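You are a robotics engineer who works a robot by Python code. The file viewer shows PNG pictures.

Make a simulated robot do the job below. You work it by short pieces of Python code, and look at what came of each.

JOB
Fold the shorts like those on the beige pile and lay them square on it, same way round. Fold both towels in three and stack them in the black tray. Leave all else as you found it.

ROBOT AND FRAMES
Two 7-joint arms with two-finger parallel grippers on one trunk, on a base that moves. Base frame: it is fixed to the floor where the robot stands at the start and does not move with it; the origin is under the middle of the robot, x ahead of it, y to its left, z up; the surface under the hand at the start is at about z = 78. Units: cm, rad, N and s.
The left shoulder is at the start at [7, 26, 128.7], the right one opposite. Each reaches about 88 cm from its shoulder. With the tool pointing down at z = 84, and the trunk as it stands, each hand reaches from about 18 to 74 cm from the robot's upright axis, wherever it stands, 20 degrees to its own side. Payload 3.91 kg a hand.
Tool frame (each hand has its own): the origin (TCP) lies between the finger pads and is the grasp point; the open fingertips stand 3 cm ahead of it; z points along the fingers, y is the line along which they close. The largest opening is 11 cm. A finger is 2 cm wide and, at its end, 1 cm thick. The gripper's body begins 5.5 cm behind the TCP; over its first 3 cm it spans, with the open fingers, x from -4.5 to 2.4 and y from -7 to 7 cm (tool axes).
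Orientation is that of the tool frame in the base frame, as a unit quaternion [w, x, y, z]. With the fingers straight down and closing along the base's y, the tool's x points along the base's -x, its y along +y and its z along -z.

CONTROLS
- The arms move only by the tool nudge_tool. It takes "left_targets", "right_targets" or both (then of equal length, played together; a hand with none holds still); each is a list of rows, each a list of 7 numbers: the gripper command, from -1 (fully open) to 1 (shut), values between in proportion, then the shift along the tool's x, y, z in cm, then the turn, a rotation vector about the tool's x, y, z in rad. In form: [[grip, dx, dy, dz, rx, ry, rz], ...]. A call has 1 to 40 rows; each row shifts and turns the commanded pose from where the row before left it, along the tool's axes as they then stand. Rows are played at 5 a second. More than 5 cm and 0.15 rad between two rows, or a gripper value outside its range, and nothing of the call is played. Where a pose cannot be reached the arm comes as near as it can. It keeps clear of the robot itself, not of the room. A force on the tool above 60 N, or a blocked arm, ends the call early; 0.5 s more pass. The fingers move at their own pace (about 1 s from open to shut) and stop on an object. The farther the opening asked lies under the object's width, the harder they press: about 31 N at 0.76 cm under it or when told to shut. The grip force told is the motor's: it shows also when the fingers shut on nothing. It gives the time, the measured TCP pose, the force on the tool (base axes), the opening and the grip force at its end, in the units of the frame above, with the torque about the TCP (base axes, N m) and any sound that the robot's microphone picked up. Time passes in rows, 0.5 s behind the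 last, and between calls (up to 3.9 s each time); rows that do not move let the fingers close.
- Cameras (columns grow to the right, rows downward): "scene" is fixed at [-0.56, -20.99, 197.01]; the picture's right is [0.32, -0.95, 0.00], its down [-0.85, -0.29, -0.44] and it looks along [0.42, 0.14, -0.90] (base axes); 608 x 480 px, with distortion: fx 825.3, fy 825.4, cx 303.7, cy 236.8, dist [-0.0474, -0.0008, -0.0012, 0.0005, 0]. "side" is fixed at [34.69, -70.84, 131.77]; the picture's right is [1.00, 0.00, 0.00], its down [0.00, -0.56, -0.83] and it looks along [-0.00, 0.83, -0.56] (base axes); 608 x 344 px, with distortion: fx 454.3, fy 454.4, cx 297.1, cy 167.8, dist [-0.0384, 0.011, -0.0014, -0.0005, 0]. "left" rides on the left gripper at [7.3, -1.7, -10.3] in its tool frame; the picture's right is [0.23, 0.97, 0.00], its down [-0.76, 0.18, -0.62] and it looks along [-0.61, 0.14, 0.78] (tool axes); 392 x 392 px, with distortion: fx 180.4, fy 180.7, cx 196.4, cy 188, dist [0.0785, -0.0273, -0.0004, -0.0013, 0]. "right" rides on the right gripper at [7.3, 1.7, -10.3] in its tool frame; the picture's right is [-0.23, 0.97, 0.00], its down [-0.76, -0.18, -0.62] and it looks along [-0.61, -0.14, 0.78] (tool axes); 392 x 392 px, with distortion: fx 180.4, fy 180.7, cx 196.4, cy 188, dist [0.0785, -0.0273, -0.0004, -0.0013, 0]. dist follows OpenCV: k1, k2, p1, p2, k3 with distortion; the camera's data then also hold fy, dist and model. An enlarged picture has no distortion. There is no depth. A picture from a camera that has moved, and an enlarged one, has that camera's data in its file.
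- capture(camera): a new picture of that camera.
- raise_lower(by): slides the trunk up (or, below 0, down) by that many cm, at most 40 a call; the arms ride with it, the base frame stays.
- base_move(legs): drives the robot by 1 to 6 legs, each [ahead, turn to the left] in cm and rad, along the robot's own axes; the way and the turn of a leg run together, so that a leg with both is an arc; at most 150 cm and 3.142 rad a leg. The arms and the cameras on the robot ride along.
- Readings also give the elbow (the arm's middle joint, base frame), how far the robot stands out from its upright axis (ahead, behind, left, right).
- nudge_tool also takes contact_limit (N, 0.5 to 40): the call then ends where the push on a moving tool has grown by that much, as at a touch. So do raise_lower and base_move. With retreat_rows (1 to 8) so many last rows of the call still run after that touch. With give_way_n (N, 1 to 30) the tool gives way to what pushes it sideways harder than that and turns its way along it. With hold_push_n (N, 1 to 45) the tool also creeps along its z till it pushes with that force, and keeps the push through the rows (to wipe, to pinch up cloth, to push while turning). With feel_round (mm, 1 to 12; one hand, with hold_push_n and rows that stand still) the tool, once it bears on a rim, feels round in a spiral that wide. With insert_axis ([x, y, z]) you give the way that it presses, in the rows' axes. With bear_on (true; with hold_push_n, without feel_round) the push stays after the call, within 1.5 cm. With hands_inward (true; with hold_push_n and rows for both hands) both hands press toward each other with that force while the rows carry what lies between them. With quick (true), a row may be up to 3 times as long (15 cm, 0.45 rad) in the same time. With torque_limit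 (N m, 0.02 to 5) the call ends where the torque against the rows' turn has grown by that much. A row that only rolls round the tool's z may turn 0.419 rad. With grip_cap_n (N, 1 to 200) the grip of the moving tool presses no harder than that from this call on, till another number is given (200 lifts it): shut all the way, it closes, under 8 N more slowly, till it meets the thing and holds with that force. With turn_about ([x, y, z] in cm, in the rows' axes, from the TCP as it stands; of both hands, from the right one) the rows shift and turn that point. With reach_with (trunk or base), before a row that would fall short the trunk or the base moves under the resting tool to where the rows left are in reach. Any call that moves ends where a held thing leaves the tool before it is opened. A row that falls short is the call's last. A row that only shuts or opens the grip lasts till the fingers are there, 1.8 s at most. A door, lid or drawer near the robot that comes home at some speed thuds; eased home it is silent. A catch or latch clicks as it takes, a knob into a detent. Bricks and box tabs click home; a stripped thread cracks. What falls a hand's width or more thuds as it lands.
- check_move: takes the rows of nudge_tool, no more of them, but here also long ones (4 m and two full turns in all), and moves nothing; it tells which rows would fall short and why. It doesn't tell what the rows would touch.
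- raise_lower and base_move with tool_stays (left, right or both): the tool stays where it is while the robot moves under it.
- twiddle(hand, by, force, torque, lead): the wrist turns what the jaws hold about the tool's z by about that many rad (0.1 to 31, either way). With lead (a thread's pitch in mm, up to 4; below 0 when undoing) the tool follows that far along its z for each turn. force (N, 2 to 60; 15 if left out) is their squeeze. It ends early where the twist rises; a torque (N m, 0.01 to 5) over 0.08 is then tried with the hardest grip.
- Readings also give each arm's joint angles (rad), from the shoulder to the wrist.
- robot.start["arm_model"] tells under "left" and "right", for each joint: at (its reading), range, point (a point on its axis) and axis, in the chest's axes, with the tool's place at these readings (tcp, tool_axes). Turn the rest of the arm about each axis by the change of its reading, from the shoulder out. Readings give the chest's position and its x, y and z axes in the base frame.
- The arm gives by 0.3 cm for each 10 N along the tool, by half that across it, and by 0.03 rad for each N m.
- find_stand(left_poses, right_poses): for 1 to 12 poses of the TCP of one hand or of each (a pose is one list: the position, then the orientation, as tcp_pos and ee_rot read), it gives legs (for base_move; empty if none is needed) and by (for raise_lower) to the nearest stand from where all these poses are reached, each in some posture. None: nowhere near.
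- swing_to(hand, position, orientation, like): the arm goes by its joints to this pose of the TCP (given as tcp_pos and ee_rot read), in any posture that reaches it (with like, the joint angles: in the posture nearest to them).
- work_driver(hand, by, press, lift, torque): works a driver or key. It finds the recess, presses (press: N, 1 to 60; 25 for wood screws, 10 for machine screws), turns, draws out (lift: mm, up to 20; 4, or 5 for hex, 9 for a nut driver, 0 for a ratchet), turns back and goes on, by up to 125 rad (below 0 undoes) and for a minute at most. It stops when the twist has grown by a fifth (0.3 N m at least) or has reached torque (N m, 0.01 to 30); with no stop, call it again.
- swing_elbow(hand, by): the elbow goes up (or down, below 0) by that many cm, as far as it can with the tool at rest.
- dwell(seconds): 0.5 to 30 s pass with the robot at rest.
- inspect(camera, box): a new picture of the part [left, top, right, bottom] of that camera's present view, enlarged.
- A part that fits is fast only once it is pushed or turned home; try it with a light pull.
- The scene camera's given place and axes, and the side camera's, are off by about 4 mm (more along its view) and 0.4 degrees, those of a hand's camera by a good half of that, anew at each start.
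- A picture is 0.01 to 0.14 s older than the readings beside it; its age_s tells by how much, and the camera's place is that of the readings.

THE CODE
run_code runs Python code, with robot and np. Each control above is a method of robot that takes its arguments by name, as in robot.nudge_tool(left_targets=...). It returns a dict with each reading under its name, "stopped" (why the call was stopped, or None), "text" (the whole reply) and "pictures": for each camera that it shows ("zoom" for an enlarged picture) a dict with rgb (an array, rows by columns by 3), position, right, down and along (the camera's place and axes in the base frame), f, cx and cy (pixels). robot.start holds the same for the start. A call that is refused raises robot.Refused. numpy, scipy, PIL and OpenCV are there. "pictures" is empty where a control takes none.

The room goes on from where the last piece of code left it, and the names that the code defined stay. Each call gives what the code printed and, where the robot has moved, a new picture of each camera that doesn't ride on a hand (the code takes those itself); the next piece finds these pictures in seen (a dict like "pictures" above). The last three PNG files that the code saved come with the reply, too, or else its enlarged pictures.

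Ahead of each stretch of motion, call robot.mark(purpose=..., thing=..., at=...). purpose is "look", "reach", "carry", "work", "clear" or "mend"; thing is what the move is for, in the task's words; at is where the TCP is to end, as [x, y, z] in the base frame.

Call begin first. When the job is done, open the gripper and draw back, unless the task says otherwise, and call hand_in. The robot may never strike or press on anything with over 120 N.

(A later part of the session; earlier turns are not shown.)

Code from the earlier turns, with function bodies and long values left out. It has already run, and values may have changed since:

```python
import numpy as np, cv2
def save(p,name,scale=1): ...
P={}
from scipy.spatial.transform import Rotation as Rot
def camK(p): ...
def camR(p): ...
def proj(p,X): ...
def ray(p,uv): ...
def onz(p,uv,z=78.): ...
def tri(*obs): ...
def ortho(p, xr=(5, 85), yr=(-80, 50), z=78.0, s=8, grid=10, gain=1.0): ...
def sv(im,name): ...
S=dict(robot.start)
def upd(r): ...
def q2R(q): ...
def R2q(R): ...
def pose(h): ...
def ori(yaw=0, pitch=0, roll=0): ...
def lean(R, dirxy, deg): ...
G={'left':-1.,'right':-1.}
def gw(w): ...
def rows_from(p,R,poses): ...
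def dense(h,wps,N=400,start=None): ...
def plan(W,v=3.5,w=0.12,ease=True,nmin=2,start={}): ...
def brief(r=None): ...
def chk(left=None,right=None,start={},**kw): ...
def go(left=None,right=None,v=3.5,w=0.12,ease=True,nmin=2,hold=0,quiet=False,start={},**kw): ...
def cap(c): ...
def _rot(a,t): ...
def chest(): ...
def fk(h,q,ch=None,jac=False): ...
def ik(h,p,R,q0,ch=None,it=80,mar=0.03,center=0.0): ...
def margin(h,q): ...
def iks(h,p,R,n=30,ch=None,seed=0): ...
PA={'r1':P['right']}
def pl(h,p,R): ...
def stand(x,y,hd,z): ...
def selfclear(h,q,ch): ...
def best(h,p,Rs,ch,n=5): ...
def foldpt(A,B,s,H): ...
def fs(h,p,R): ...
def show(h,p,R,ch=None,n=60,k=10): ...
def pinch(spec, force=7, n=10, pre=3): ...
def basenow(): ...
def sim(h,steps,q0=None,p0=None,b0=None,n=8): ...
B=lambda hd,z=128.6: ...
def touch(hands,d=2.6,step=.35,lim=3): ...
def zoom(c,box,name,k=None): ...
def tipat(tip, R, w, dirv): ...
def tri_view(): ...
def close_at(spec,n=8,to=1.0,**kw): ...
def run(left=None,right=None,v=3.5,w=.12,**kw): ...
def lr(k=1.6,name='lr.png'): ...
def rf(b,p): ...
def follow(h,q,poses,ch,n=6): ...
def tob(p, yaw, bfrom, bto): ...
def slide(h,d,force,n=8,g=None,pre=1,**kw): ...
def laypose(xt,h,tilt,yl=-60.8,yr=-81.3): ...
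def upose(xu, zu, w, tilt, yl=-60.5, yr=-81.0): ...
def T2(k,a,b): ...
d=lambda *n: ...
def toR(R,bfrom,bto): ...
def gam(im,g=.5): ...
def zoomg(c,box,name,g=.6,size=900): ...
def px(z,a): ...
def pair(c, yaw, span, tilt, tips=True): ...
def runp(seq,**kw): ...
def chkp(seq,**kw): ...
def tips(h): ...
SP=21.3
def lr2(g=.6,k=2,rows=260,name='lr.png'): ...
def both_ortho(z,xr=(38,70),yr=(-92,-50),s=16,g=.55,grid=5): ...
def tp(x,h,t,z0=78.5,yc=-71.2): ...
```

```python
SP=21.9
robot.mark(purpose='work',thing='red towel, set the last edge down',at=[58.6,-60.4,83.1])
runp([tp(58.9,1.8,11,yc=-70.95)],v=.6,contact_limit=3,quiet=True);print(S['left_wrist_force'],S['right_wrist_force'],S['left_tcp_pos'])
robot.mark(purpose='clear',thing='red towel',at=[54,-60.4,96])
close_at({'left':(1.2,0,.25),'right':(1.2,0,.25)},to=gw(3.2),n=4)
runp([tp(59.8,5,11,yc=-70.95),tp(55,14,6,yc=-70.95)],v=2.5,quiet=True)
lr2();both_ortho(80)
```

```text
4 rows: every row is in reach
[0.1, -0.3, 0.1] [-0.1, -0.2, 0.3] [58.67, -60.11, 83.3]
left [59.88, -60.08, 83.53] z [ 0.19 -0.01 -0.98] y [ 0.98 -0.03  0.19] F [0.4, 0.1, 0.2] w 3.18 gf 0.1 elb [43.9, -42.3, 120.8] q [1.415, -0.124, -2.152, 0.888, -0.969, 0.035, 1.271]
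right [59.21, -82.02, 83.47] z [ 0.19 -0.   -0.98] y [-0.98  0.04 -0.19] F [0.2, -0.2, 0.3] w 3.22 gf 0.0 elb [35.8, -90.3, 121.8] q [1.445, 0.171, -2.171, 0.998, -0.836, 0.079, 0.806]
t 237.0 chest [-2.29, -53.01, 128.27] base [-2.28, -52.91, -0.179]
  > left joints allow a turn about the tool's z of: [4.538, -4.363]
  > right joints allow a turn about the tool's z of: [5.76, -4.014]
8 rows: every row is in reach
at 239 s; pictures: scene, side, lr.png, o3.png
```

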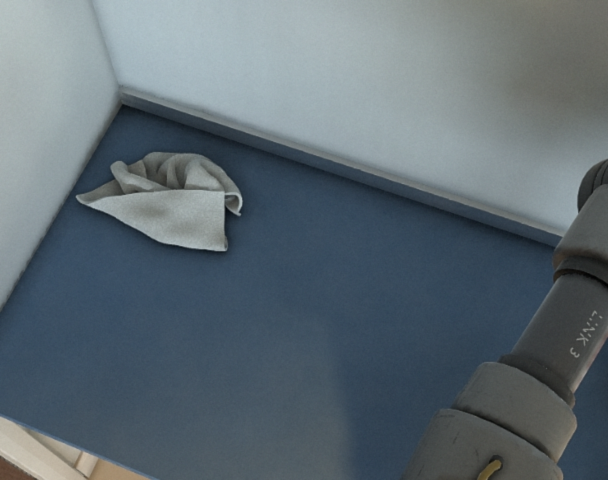

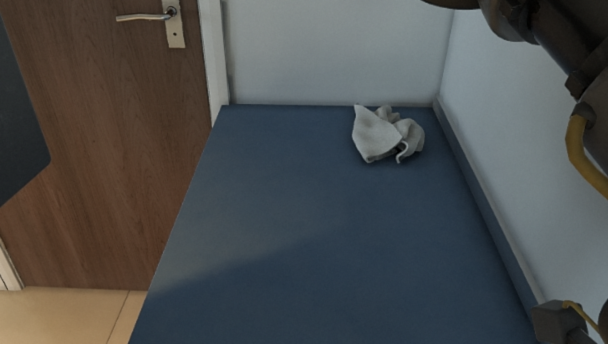

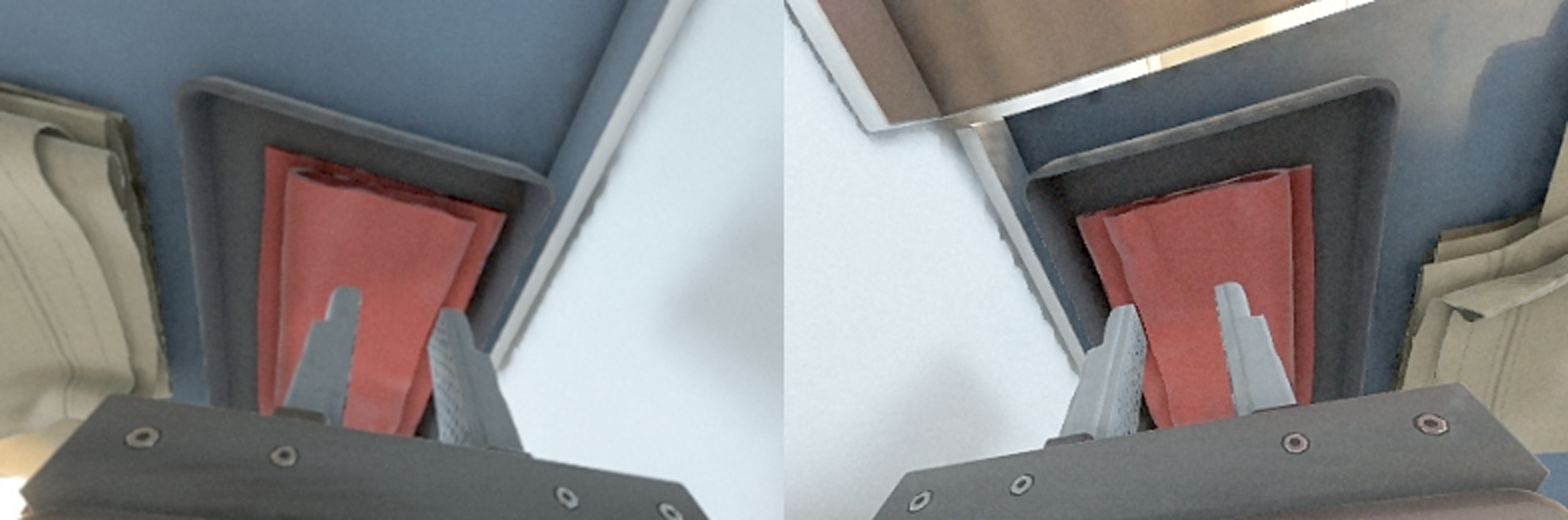

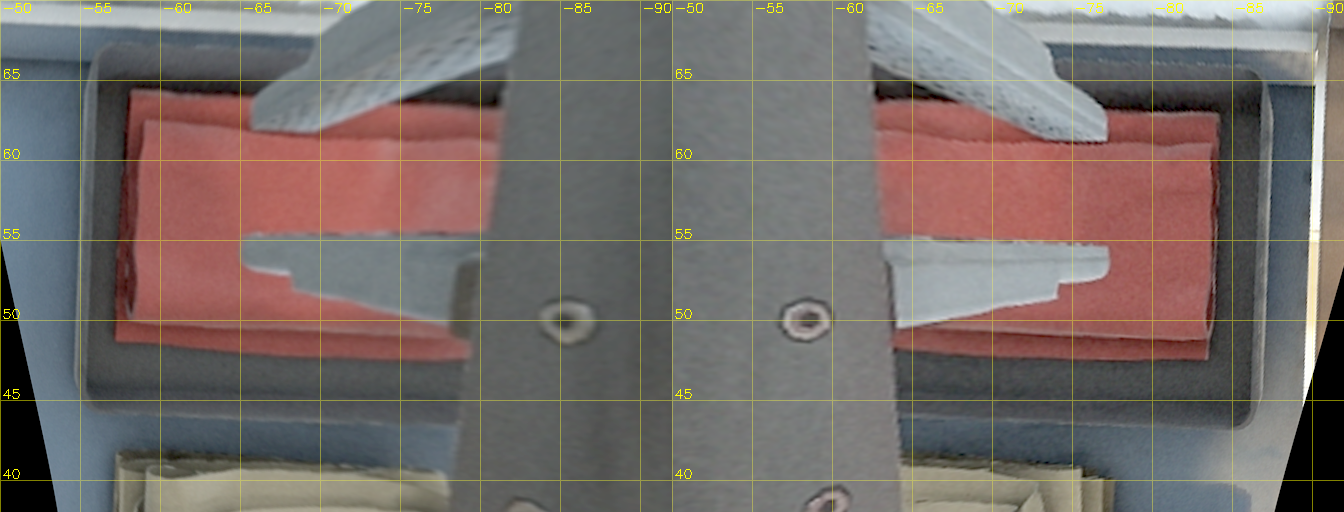

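```python
PA['l8']=P['left'];PA['r8']=P['right']
zs=zoomg('scene',[65,125,255,275],'z1.png',g=.8,size=1150);zd=zoomg('side',[335,97,445,169],'z2.png',g=.8,size=1200);print(zs['k'],zd['k'],zd['rgb'].shape)
```

```text
1.8914473684210527 1.9736842105263157 (346, 608, 3)
at 239 s; pictures: z1.png, z2.png
```

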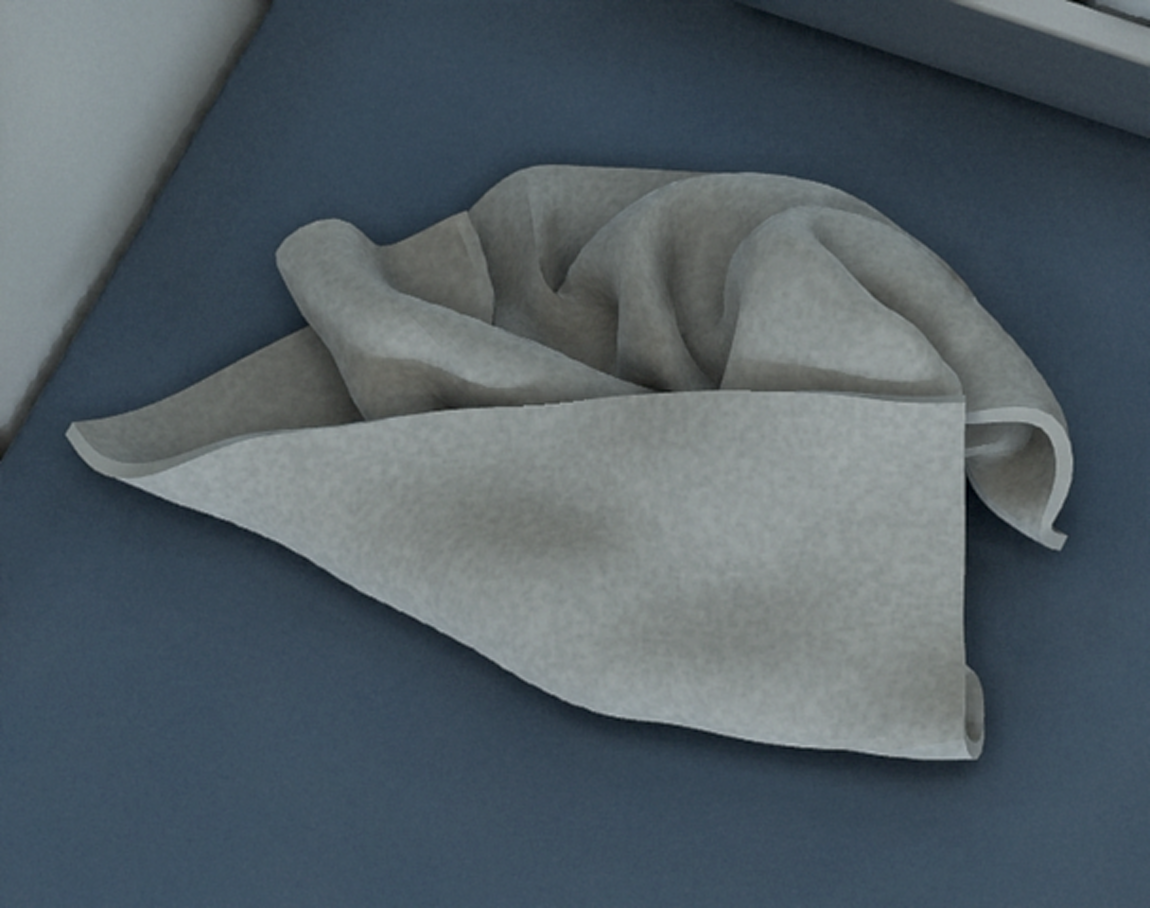

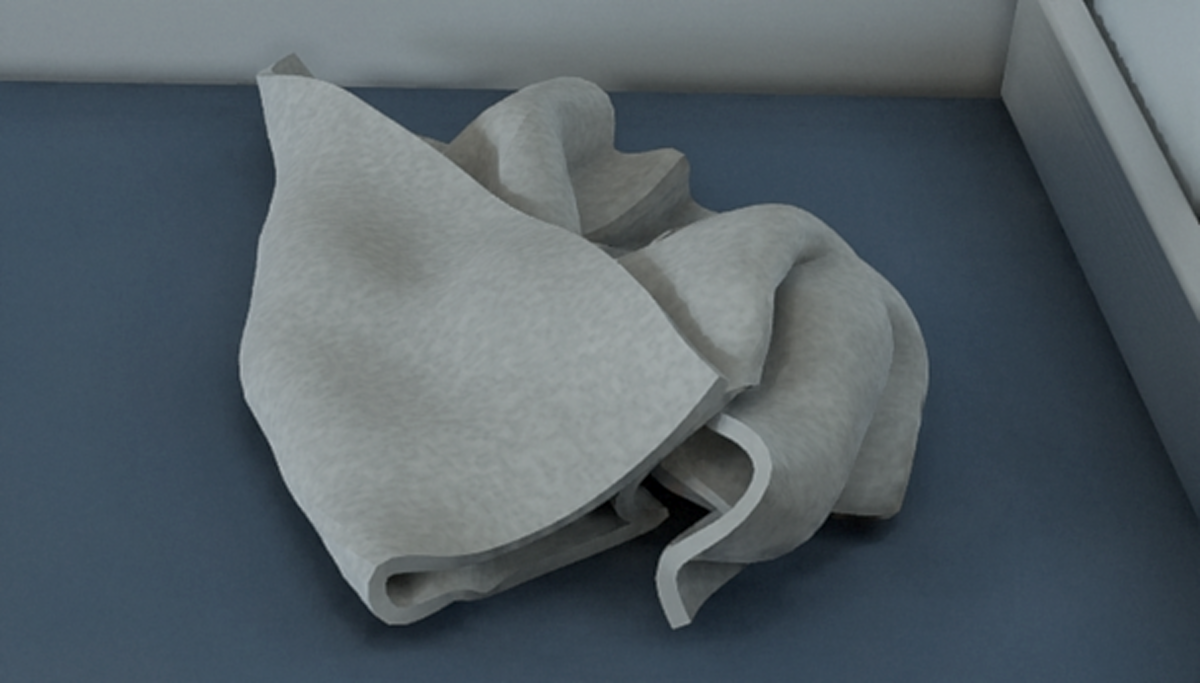

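```python
for n,a,b in [('G1',(964,399),(722,378)),('fold',(975,752),(378,600)),('G4',(72,424),(295,55)),('arch',(1050,420),(765,460)),('G2',(1064,544),(682,626)),('bump',(958,378),(757,385))]:
    print(n,tri((zs,px(zs,a)),(zd,px(zd,b))))
# points along the flap's side edge: intersect side rays with the scene plane of that edge
ra=ray(zs,[px(zs,(964,399)),px(zs,(965,740))]);nrm=np.cross(ra[0],ra[1]);o=np.array(zs['position'])
for b_ in[(722,378),(680,425),(630,470),(570,517),(500,547),(400,560)]:
    v=ray(zd,[px(zd,b_)])[0];o2=np.array(zd['position']);t=np.dot(o-o2,nrm)/np.dot(v,nrm);print(b_,o2+t*v)
print('under layer',onz(zd,[px(zd,p) for p in[(665,515),(560,560),(470,595)]],78.6))
```

```text
G1 (array([56.44, 11.73, 83.74]), [0.35, 0.35])
fold (array([48.71,  8.77, 79.74]), [0.42, 0.42])
G4 (array([49.73, 35.24, 80.22]), [0.4, 0.4])
arch (array([57.05,  9.61, 82.89]), [0.39, 0.39])
G2 (array([55.59,  8.94, 78.95]), [0.41, 0.41])
bump (array([57.33, 12.27, 83.22]), [0.43, 0.43])
(722, 378) [56.82 11.98 83.76]
(680, 425) [55.98 11.74 82.69]
(630, 470) [54.92 11.42 81.71]
(570, 517) [53.61 10.99 80.73]
(500, 547) [51.99 10.39 80.31]
(400, 560) [49.6   9.42 80.58]
under layer [[56.64 14.5  78.6 ]
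 [53.87 12.53 78.6 ]
 [51.58 11.04 78.6 ]]
at 239 s; pictures: none, as the robot has not moved
```

```python
RG=lean(ori(0),(0,1),47);wG=4.0
def lowpad(tip,R,w):  # TCP from the pad tip of the lower finger
    s=-np.sign(R.apply([0,1,0])[2]);return np.array(tip,float)-R.apply([0,s*w/2,3])
pre=lowpad([53.6,6.5,82.5],RG,wG);print(pre)
robot.mark(purpose='reach',thing='grey towel, edge near the top corner',at=[float(x) for x in pre])
run(left=[([51,-35,98],lean(ori(-55),(0,1),12),gw(3.5)),([52,-8,92],lean(ori(-10),(0,1),40),gw(wG)),(pre,RG,gw(wG))],right=[([47,-84,99],ori(105),gw(4)),([41,-86,99],ori(130),gw(5)),([39,-86,99],ori(138),gw(5))],v=4,w=.13)
cap('left');zl=zoomg('left',[110,20,330,240],'z1.png',g=.8);zd2=zoomg('side',[335,97,445,169],'z2.png',g=.8,size=1200)
```

```text
[53.6   5.67 86.01]
20 rows: every row is in reach
left [53.56, 5.72, 86.11] z [-0.    0.73 -0.68] y [-0.    0.68  0.73] F [0.8, -0.3, 0.2] w 4.07 gf 0.0 elb [39.8, -7.0, 122.1] q [1.421, 0.843, -2.307, 1.194, -1.255, -0.461, 2.304]
right [39.01, -85.9, 99.01] z [ 0.   -0.01 -1.  ] y [-0.67 -0.74  0.  ] F [0.2, -0.4, 0.2] w 5.0 gf 0.0 elb [28.3, -103.6, 136.7] q [1.883, 0.571, -2.175, 2.042, -1.077, 0.042, 0.386]
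t 243.7 chest [-2.27, -52.99, 128.18] base [-2.28, -52.91, -0.179]
  > left joints allow a turn about the tool's z of: [5.411, -0.873]
  > right joints allow a turn about the tool's z of: [2.618, -3.316]
at 244 s; pictures: scene, side, z1.png, z2.png
```

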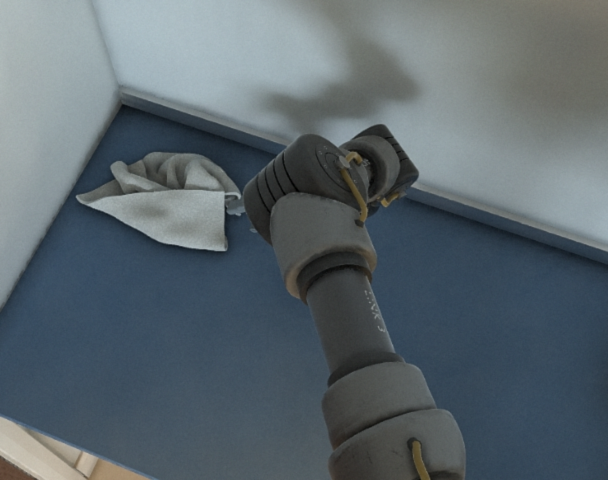

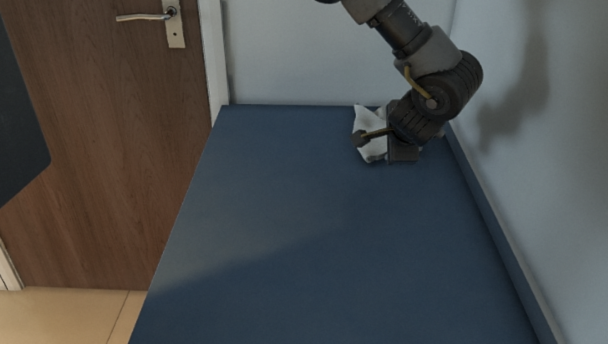

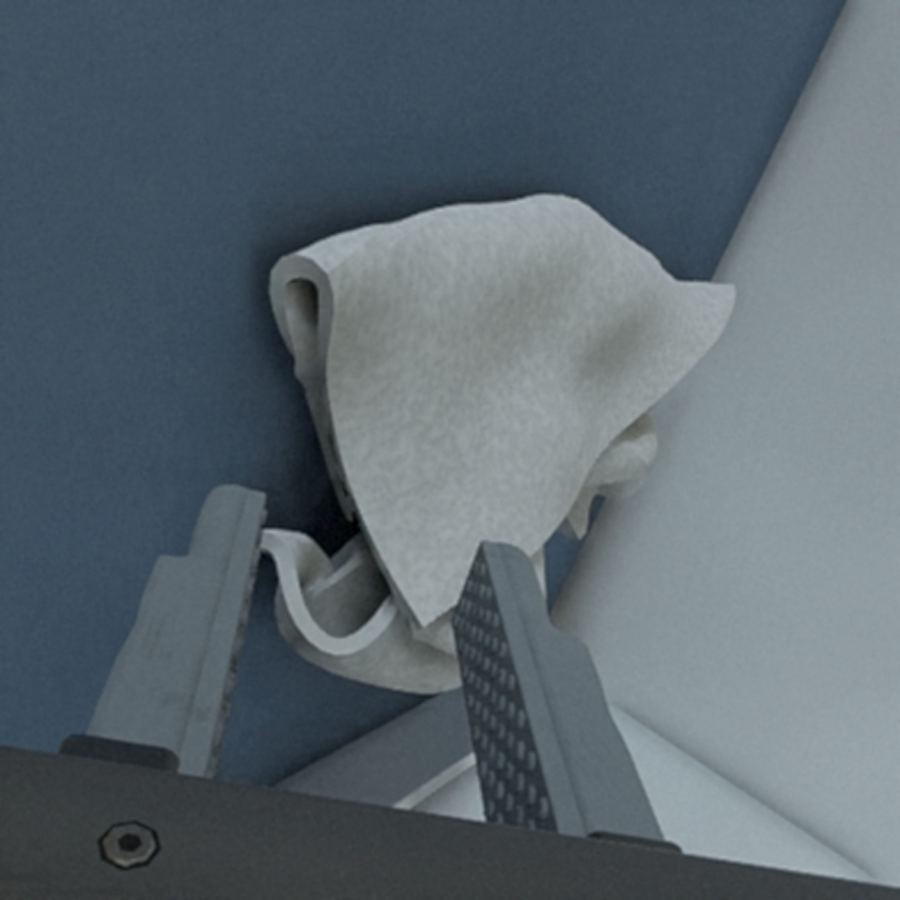

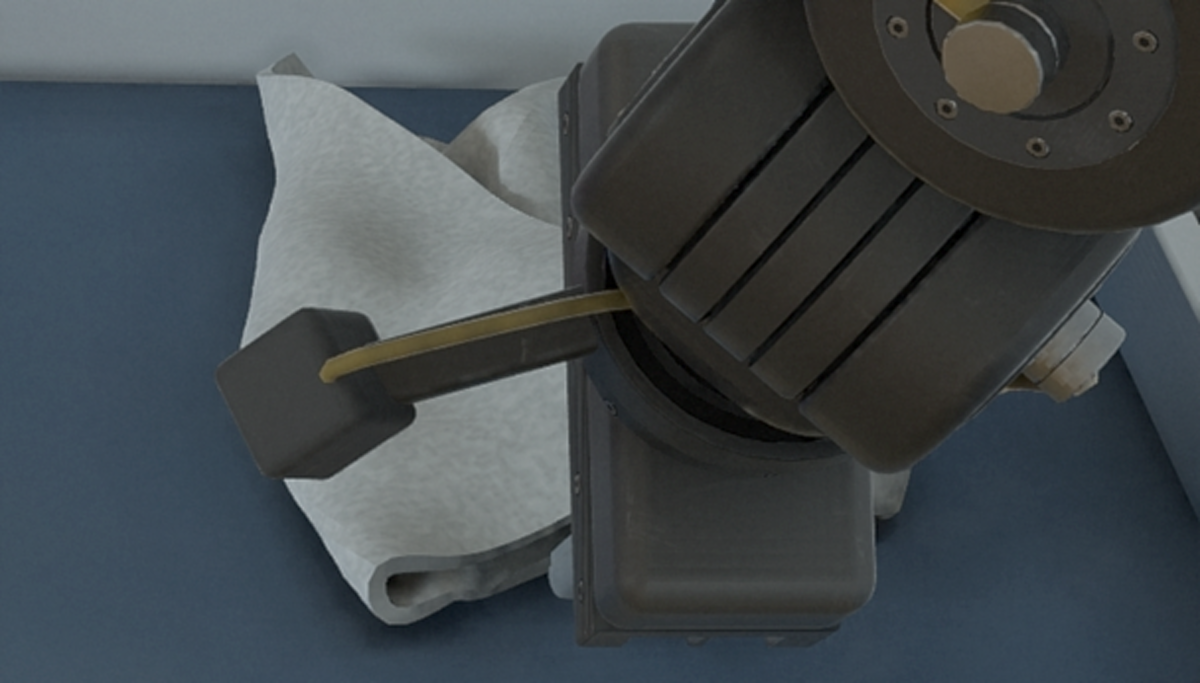

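```python
import inspect as _i
cap('scene');cap('side');cap('left')
save(P['scene'],'a.png',1.6);save(P['side'],'b.png',1.6);sv(cv2.resize(gam(P['left']['rgb'],.7),None,fx=2.4,fy=2.4,interpolation=cv2.INTER_CUBIC),'c.png')
print(pose('left')[0],pose('right')[0],basenow(),G)
```

```text
[53.56  5.72 86.11] [ 39.01 -85.9   99.01] [ -1.86 -53.07 -10.29 128.18] {'left': 0.2727272727272727, 'right': 0.09090909090909094}
at 244 s; pictures: a.png, b.png, c.png
```

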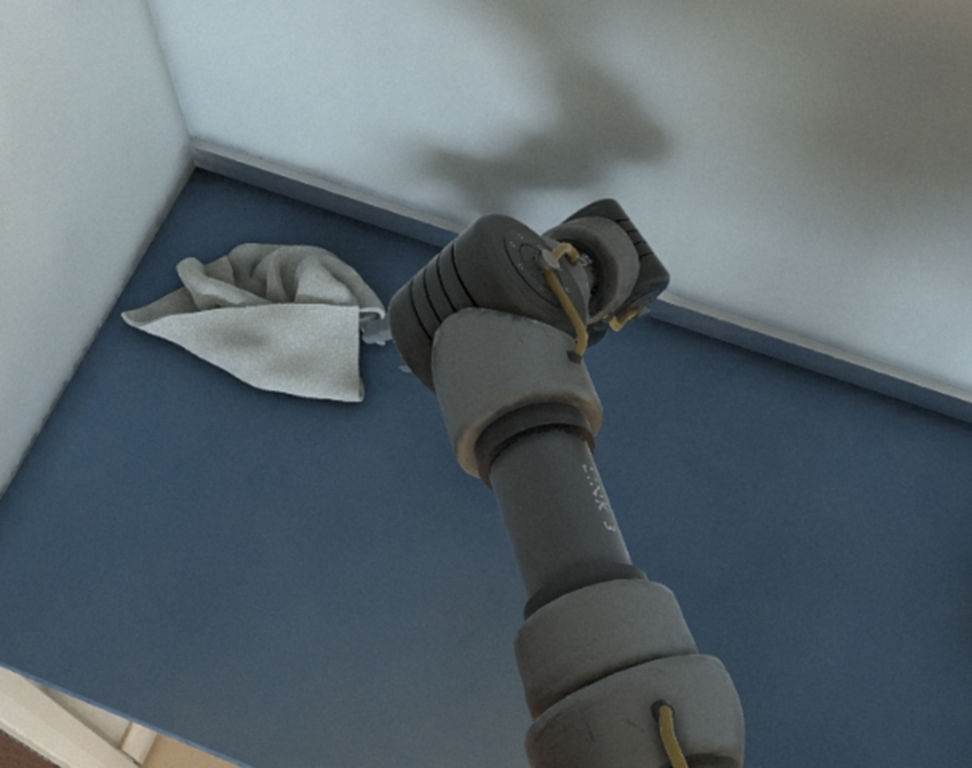

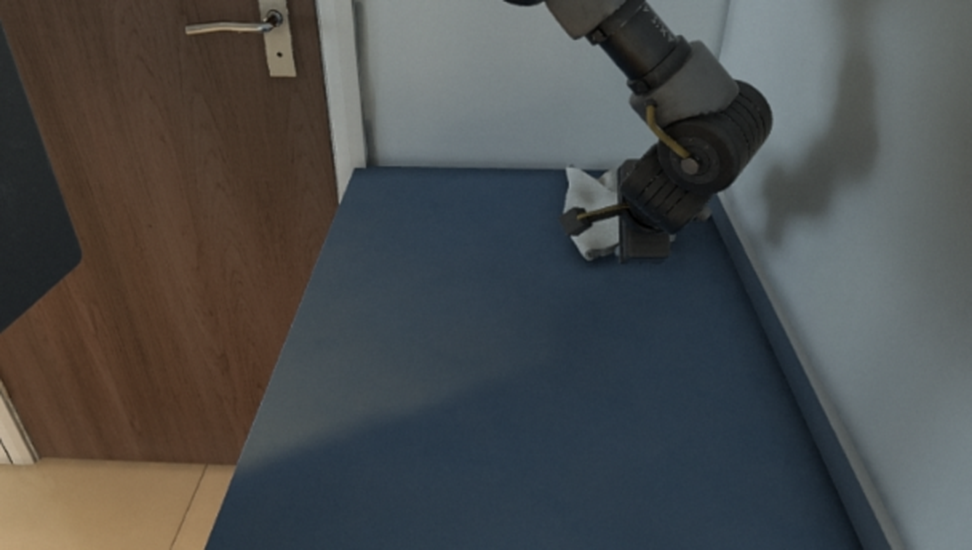

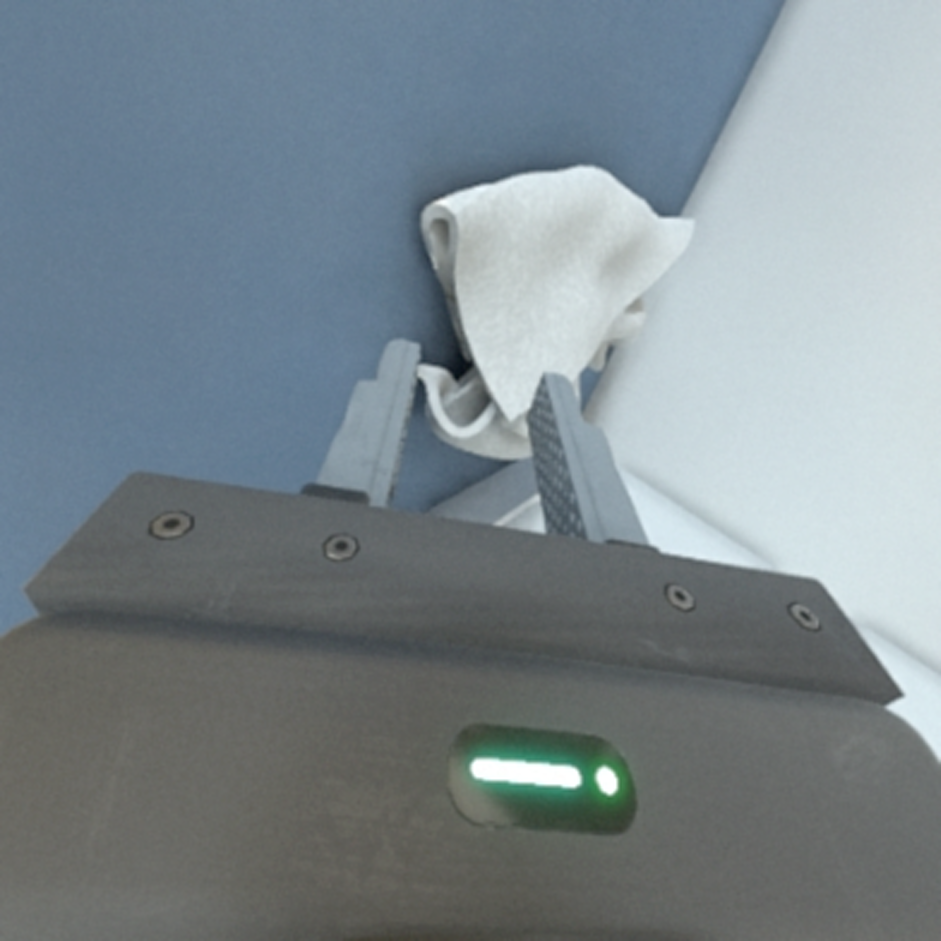

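```python
zl=zoomg('left',[150,60,300,210],'a.png',g=1.0)
zs=zoomg('scene',[160,140,290,270],'b.png',g=.7)
print(zl['k'],zs['k'])
for nm,p in dict(G1=(56.4,11.7,83.7),e1=(54.9,11.4,81.7),e2=(53.6,11,80.7),fold=(48.7,8.8,79.7),G2=(55.6,8.9,79),G2a=(57,9.6,82.9),pad=(53.6,6.5,82.5)).items():
    print(nm,proj(zl,np.array([p],float))*zl['k'],proj(zs,np.array([p],float))*zs['k'])
```

```text
2.295918367346939 1.480263157894737
G1 [[370.35 658.44]] [[449.4  268.34]]
e1 [[298.48 534.09]] [[446.11 347.63]]
e2 [[258.99 443.08]] [[445.6  404.93]]
fold [[174.25  88.35]] [[457.68 584.85]]
G2 [[ 83.92 525.25]] [[541.12 395.68]]
G2a [[250.82 696.13]] [[526.68 285.39]]
pad [[127.08 546.34]] [[586.27 420.52]]
at 244 s; pictures: a.png, b.png
```

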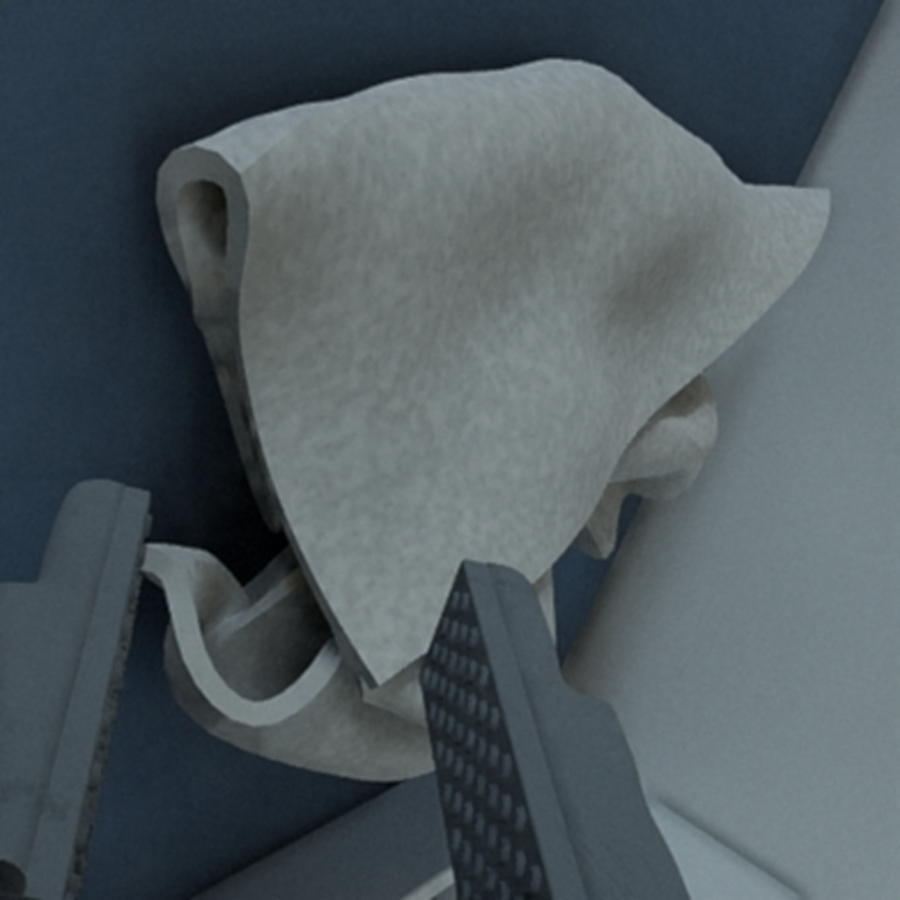

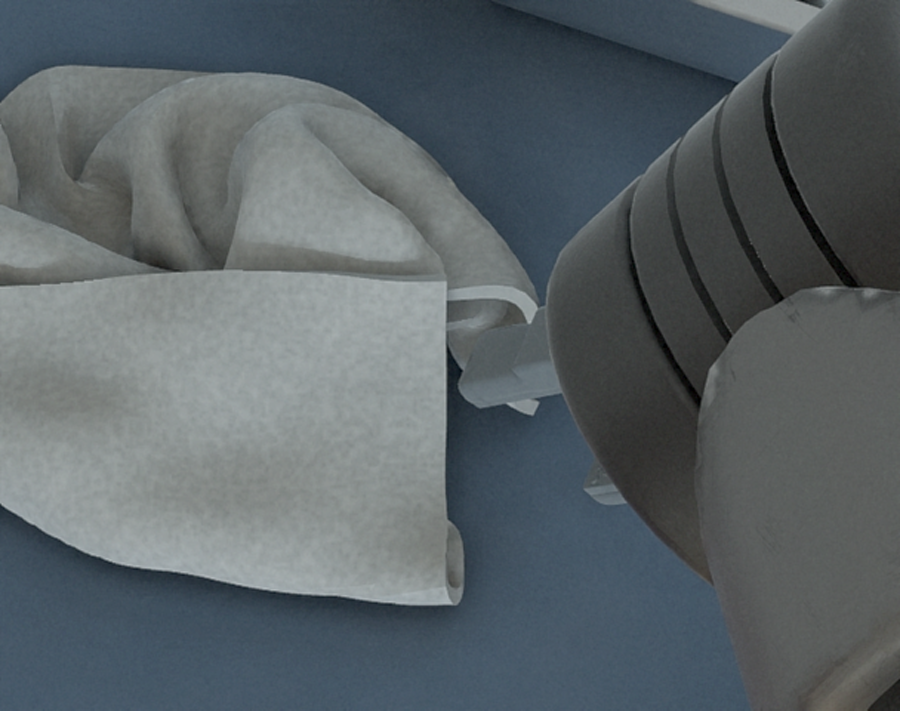

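```python
p,R=pose('left');w=4.0
# finger tip corners seen by scene camera
for s in(-1,1):
    for x in(-1,1):
        q=p+R.apply([x,s*w/2,3]);print(s,x,q,proj(zs,q[None])*zs['k'],proj(zl,q[None])*zl['k'])
print('G1',tri((zl,px(zl,(378,686))),(zs,px(zs,(446,281)))))
print('G2',tri((zl,px(zl,(145,545))),(zs,px(zs,(535,413)))))
print('fold',tri((zl,px(zl,(195,148))),(zs,px(zs,(455,604)))))
# edge: intersect left-cam rays with the plane of the scene line
o=np.array(zs['position']);a=ray(zs,[px(zs,(446,281))])[0];b=ray(zs,[px(zs,(445,520))])[0];n=np.cross(a,b)
ol=np.array(zl['position'])
for uv in[(378,686),(335,610),(300,545),(275,485),(258,420),(246,340),(247,250),(243,180)]:
    v=ray(zl,[px(zl,uv)])[0];t=((o-ol)@n)/(v@n);print(uv,ol+t*v)
print(ol)
```

```text
-1 -1 [54.55  6.56 82.6 ] [[595.84 390.8 ]] [[124.87 608.4 ]]
-1 1 [52.55  6.55 82.6 ] [[571.51 449.18]] [[147.02 477.58]]
1 -1 [54.55  9.28 85.53] [[499.67 314.48]] [[398.32 663.33]]
1 1 [52.55  9.27 85.53] [[474.27 373.38]] [[442.11 542.05]]
G1 (array([56.12, 11.37, 84.19]), [0.38, 0.38])
G2 (array([54.33,  8.24, 81.15]), [0.32, 0.32])
fold (array([48.72,  8.8 , 79.86]), [0.64, 0.64])
(378, 686) [57.03 12.03 83.85]
(335, 610) [56.01 11.75 82.66]
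(300, 545) [55.13 11.5  81.72]
(275, 485) [54.23 11.21 81.08]
(258, 420) [53.17 10.84 80.7 ]
(246, 340) [51.87 10.35 80.5 ]
(247, 250) [50.46  9.79 80.64]
(243, 180) [49.53  9.43 80.64]
[46.36 -3.04 91.98]
at 244 s; pictures: none, as the robot has not moved
```

```python
cl=np.array([10,15]);cs=np.array([6,37])
def T2(a,b): return tri((zl,px(zl,np.array(a)-cl)),(zs,px(zs,np.array(b)-cs)))
print('G1',T2((378,686),(446,281)));print('G2',T2((145,545),(535,413)));print('G2b',T2((207,548),(508,403)));print('fold',T2((195,148),(455,604)));print('arch',T2((255,725),(510,288)))
o=np.array(zs['position']);a=ray(zs,[px(zs,np.array((446,281))-cs)])[0];b=ray(zs,[px(zs,np.array((445,520))-cs)])[0];n=np.cross(a,b)
for uv in[(378,686),(335,610),(300,545),(275,485),(258,420),(246,340),(247,250),(243,180)]:
    v=ray(zl,[px(zl,np.array(uv)-cl)])[0];t=((o-ol)@n)/(v@n);print(uv,ol+t*v)
b0=basenow();b1=b0.copy();b1[2]=30
def RL(yaw,ln=47): return Rot.from_euler('z',yaw,degrees=True)*lean(ori(0),(0,1),ln)
q=sim('left',[(lowpad([54.3,12.2,79.7],RG,4),RG),([52,5,87],RL(-10)),([48,-8,86],RL(-40)),([44,-18,85],RL(-60)),([44,-18,85],RL(-60),b1),([36,-25,84.5],RL(-75),b1),([26,-30,82],RL(-85),b1)])
```

```text
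G1 (array([57.18, 12.37, 83.37]), [0.06, 0.06])
G2 (array([55.52,  9.29, 79.86]), [0.17, 0.17])
G2b (array([55.22,  9.93, 80.69]), [0.12, 0.12])
fold (array([49.25,  9.3 , 79.51]), [0.02, 0.02])
arch (array([58.4 , 10.89, 81.93]), [0.04, 0.04])
(378, 686) [57.05 12.27 83.41]
(335, 610) [56.01 11.99 82.21]
(300, 545) [55.12 11.73 81.26]
(275, 485) [54.21 11.44 80.61]
(258, 420) [53.14 11.06 80.23]
(246, 340) [51.83 10.57 80.04]
(247, 250) [50.4  10.   80.21]
(243, 180) [49.46  9.64 80.21]
l [54.3  11.37 83.21] [ -1.86 -53.07 -10.29 128.18] err 0.0 m 0.22 clr 17.4 [ 1.23  0.89 -2.09  0.92 -1.11 -0.51  1.99] elb [ 37.76  -5.65 118.19]
l [52.  5. 87.] [ -1.86 -53.07 -10.29 128.18] err 0.0 m 0.11 clr 17.7 [ 1.28  1.03 -1.94  1.4  -1.35 -0.79  2.14] elb [ 35.26  -1.97 120.84]
l [48. -8. 86.] [ -1.86 -53.07 -10.29 128.18] err 0.0 m 0.03 clr 17.7 [ 1.35  0.9  -2.23  1.92 -1.44 -1.08  2.42] elb [ 38.33  -5.35 120.86]
l [ 44. -18.  85.] [ -1.86 -53.07 -10.29 128.18] err 1.7 m 0.03 clr 15.5 [ 1.39  0.61 -2.54  2.12 -1.44 -1.24  2.65] elb [ 43.42 -14.24 120.05]
l [ 44. -18.  85.] [ -1.86 -53.07  30.   128.18] err 1.1 m 0.03 clr 10.1 [ 1.43  0.04 -2.28  1.61 -0.85 -0.98  1.55] elb [ 23.48  -9.31 120.96]
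l [ 36.  -25.   84.5] [ -1.86 -53.07  30.   128.18] err 0.0 m 0.31 clr 10.2 [ 1.34  0.12 -2.26  1.92 -0.73 -1.26  1.29] elb [ 21.22  -7.07 117.74]
l [ 26. -30.  82.] [ -1.86 -53.07  30.   128.18] err 0.0 m 0.03 clr 8.8 [ 1.29 -0.03 -2.53  2.1  -0.64 -1.51  1.4 ] elb [ 23.02 -11.96 115.15]
at 244 s; pictures: none, as the robot has not moved
```

```python
end=lowpad([54.6,12.4,79.35],RG,4)
robot.mark(purpose='reach',thing='grey towel',at=[float(v) for v in end])
run(left=[(lowpad([53.8,9.3,79.8],RG,4),RG,G['left']),(lowpad([54.0,10.6,79.35],RG,4),RG,G['left']),(end,RG,G['left'])],v=1.2,contact_limit=6)
zl=zoomg('left',[140,50,300,210],'a.png',g=.9);zs=zoomg('scene',[160,140,290,270],'b.png',g=.7)
```

```text
9 rows: every row is in reach
left [54.63, 11.52, 82.88] z [ 0.    0.73 -0.68] y [0.01 0.68 0.73] F [0.6, -0.7, 0.3] w 3.77 gf 0.0 elb [38.1, -6.2, 118.0] q [1.234, 0.871, -2.121, 0.89, -1.086, -0.476, 1.979]
right [38.93, -85.89, 99.01] z [ 0.   -0.01 -1.  ] y [-0.67 -0.74  0.  ] F [0.3, -0.2, 0.3] w 5.0 gf 0.1 elb [28.3, -103.6, 136.7] q [1.881, 0.571, -2.175, 2.044, -1.077, 0.042, 0.387]
t 247.4 chest [-2.29, -52.97, 128.22] base [-2.28, -52.91, -0.179]
  > left joints allow a turn about the tool's z of: [5.236, -6.109]
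at 247 s; pictures: scene, side, a.png, b.png
```

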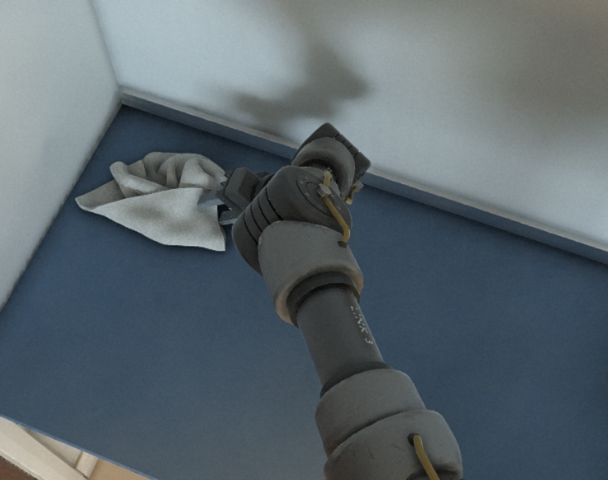

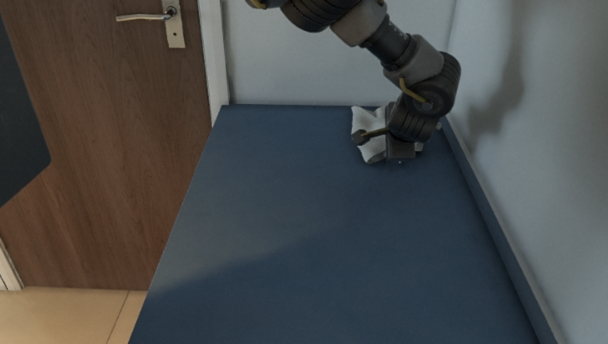

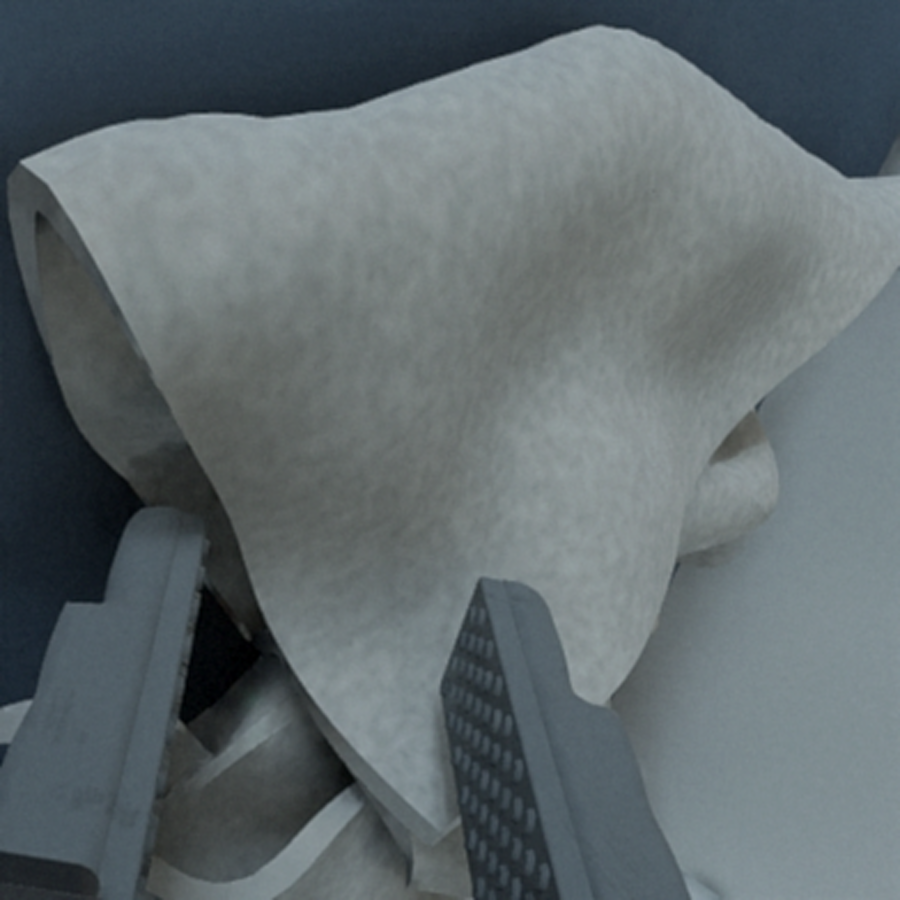

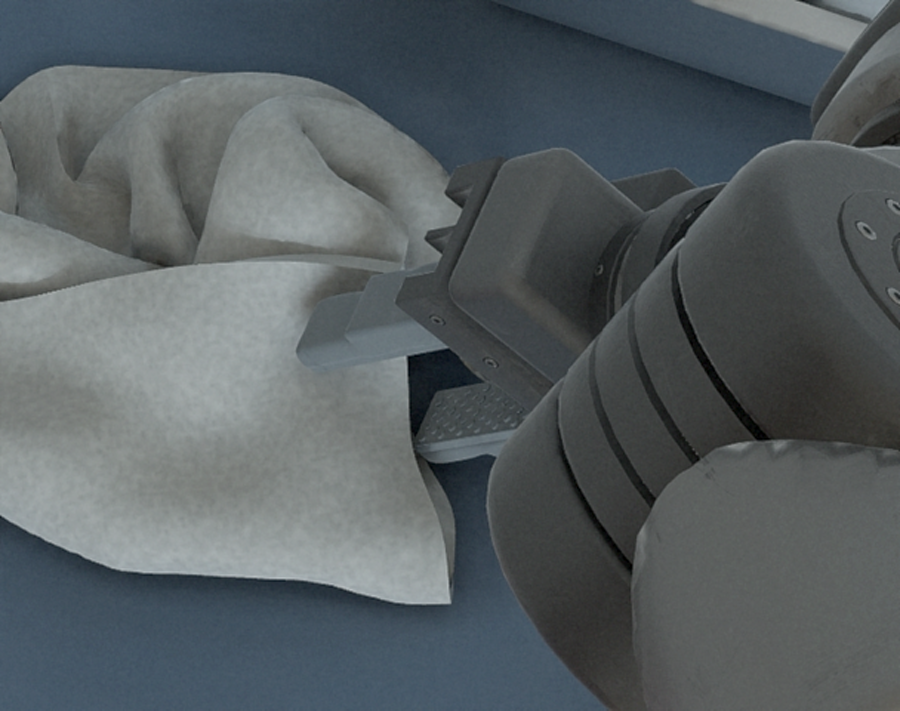

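```python
p,R=pose('left');w=3.77
for s in(-1,1):
    for x in(-1,1):
        q=p+R.apply([x,s*w/2,3]);print(s,x,q,proj(zs,q[None])*zs['k'],proj(zl,q[None])*zl['k'])
ol=np.array(zl['position']);o=np.array(zs['position'])
def edge(a,b,uvs):
    a=ray(zs,[px(zs,np.array(a)-cs)])[0];b=ray(zs,[px(zs,np.array(b)-cs)])[0];n=np.cross(a,b)
    for uv in uvs:
        v=ray(zl,[px(zl,np.array(uv)-cl)])[0];t=((o-ol)@n)/(v@n);print(uv,ol+t*v)
edge((407,270),(410,420),[(443,835),(380,775),(310,695),(270,635),(245,555)])
edge((412,440),(450,600),[(215,490),(160,380),(100,255),(22,163)])
print(T2((22,163),(450,603)))
```

```text
-1 -1 [55.63 12.42 79.45] [[429.61 353.84]] [[181.63 625.34]]
-1 1 [53.63 12.43 79.46] [[404.42 410.01]] [[203.05 502.87]]
1 -1 [55.65 14.99 82.21] [[339.38 283.06]] [[423.19 673.84]]
1 1 [53.65 15.   82.21] [[313.2  339.67]] [[463.7  559.78]]
(443, 835) [56.26 13.09 84.13]
(380, 775) [56.14 13.16 82.84]
(310, 695) [55.68 13.11 81.32]
(270, 635) [55.08 12.94 80.48]
(245, 555) [53.85 12.46 80.14]
(215, 490) [52.87 11.83 79.99]
(160, 380) [51.5  10.92 79.73]
(100, 255) [50.22 10.08 79.55]
(22, 163) [49.62  9.67 78.74]
(array([49.6 ,  9.67, 78.71]), [0.04, 0.04])
at 247 s; pictures: none, as the robot has not moved
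```

```python
R1=lean(ori(0),(0,1),51);R2=lean(ori(0),(0,1),55)
end=lowpad([55.4,14.5,79.9],R2,4.6)
robot.mark(purpose='reach',thing='grey towel',at=[float(v) for v in end])
run(left=[(lowpad([55.3,13.1,79.35],R1,4.3),R1,gw(4.5)),(end,R2,gw(4.8))],v=.8,w=.05,contact_limit=6)
zl=zoomg('left',[140,50,300,210],'a.png',g=.9);zs=zoomg('scene',[160,140,290,270],'b.png',g=.7)
```

```text
6 rows: every row is in reach
left [55.4, 13.31, 83.48] z [-0.    0.82 -0.57] y [-0.01  0.57  0.82] F [0.8, -0.4, 0.2] w 4.66 gf 0.1 elb [39.0, -8.6, 115.9] q [1.182, 0.789, -2.147, 0.726, -1.096, -0.524, 1.976]
right [38.94, -85.91, 99.0] z [ 0.   -0.01 -1.  ] y [-0.67 -0.74  0.  ] F [0.2, -0.3, 0.3] w 5.0 gf 0.0 elb [28.3, -103.6, 136.7] q [1.881, 0.571, -2.175, 2.044, -1.077, 0.042, 0.387]
t 249.2 chest [-2.29, -52.99, 128.22] base [-2.28, -52.91, -0.179]
  > left joints allow a turn about the tool's z of: [5.061, -6.109]
at 249 s; pictures: scene, side, a.png, b.png
```

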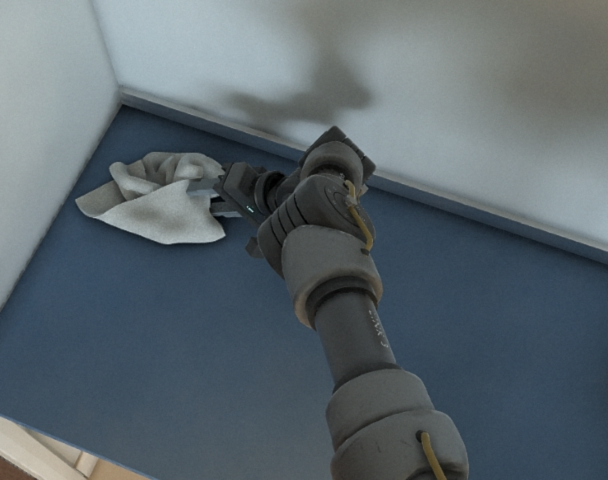

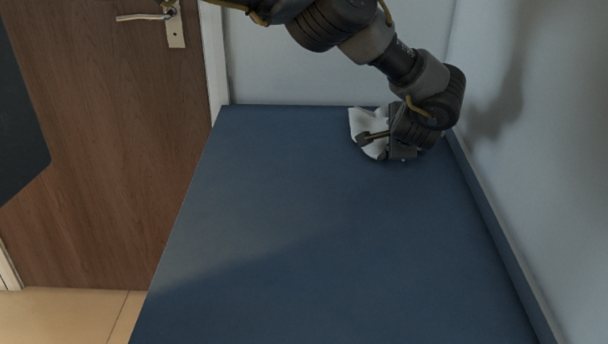

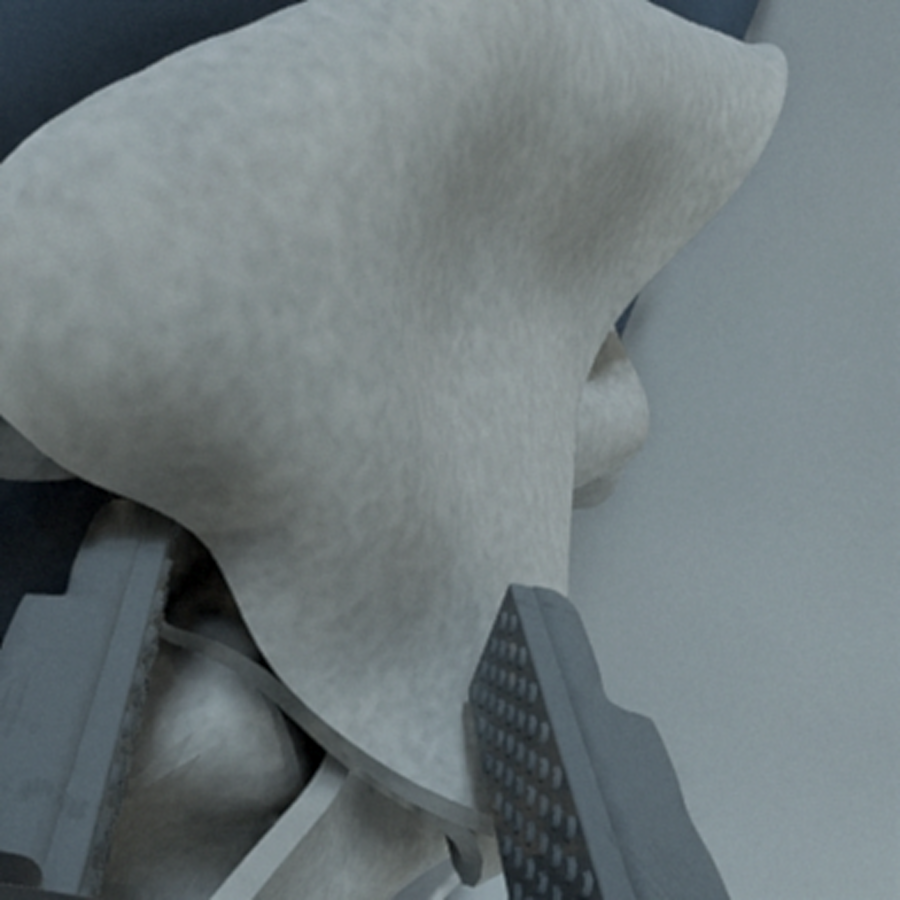

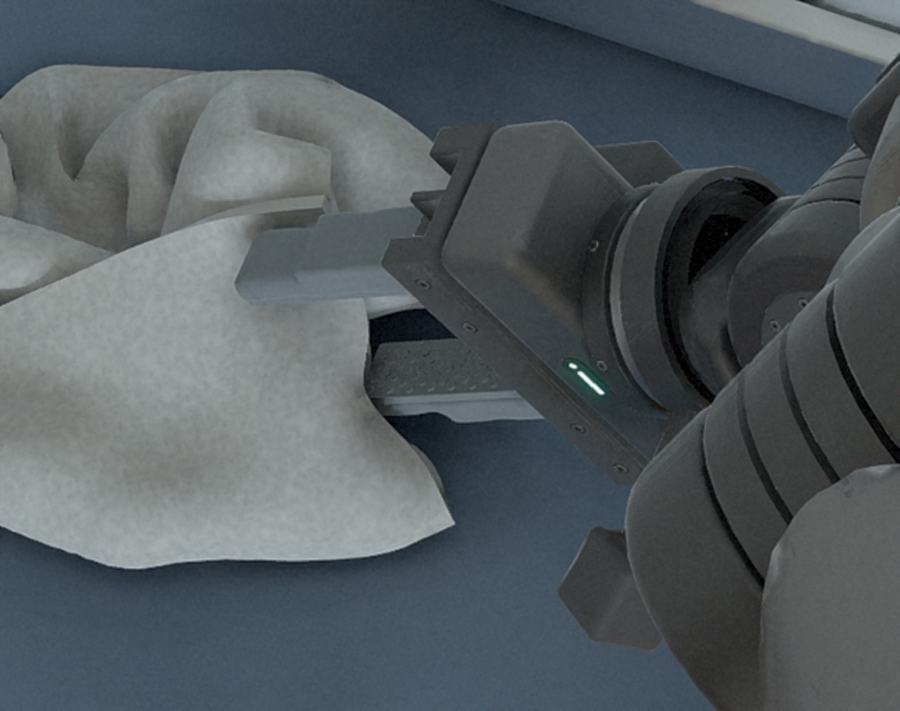

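```python
p,R=pose('left')
robot.mark(purpose='reach',thing='grey towel',at=[float(p[0]),float(p[1]+.4),float(p[2])])
close_at({'left':(0,.4,0)},n=8)
zl=zoomg('left',[140,50,300,210],'a.png',g=.9);zs=zoomg('scene',[160,140,290,270],'b.png',g=.7)
```

```text
left [55.43, 13.75, 83.5] z [-0.    0.82 -0.57] y [-0.    0.57  0.82] F [0.9, -0.8, -0.2] w 0.44 gf 30.6 elb [38.9, -8.6, 115.8] q [1.178, 0.791, -2.147, 0.71, -1.084, -0.513, 1.958]
right [38.93, -85.89, 99.01] z [ 0.   -0.01 -1.  ] y [-0.67 -0.74  0.  ] F [0.2, -0.3, -0.1] w 5.0 gf 0.1 elb [28.3, -103.6, 136.7] q [1.881, 0.571, -2.175, 2.044, -1.077, 0.042, 0.387]
t 252.6 chest [-2.3, -52.98, 128.22] base [-2.28, -52.91, -0.179]
  > left joints allow a turn about the tool's z of: [5.061, -6.109]
at 253 s; pictures: scene, side, a.png, b.png
```

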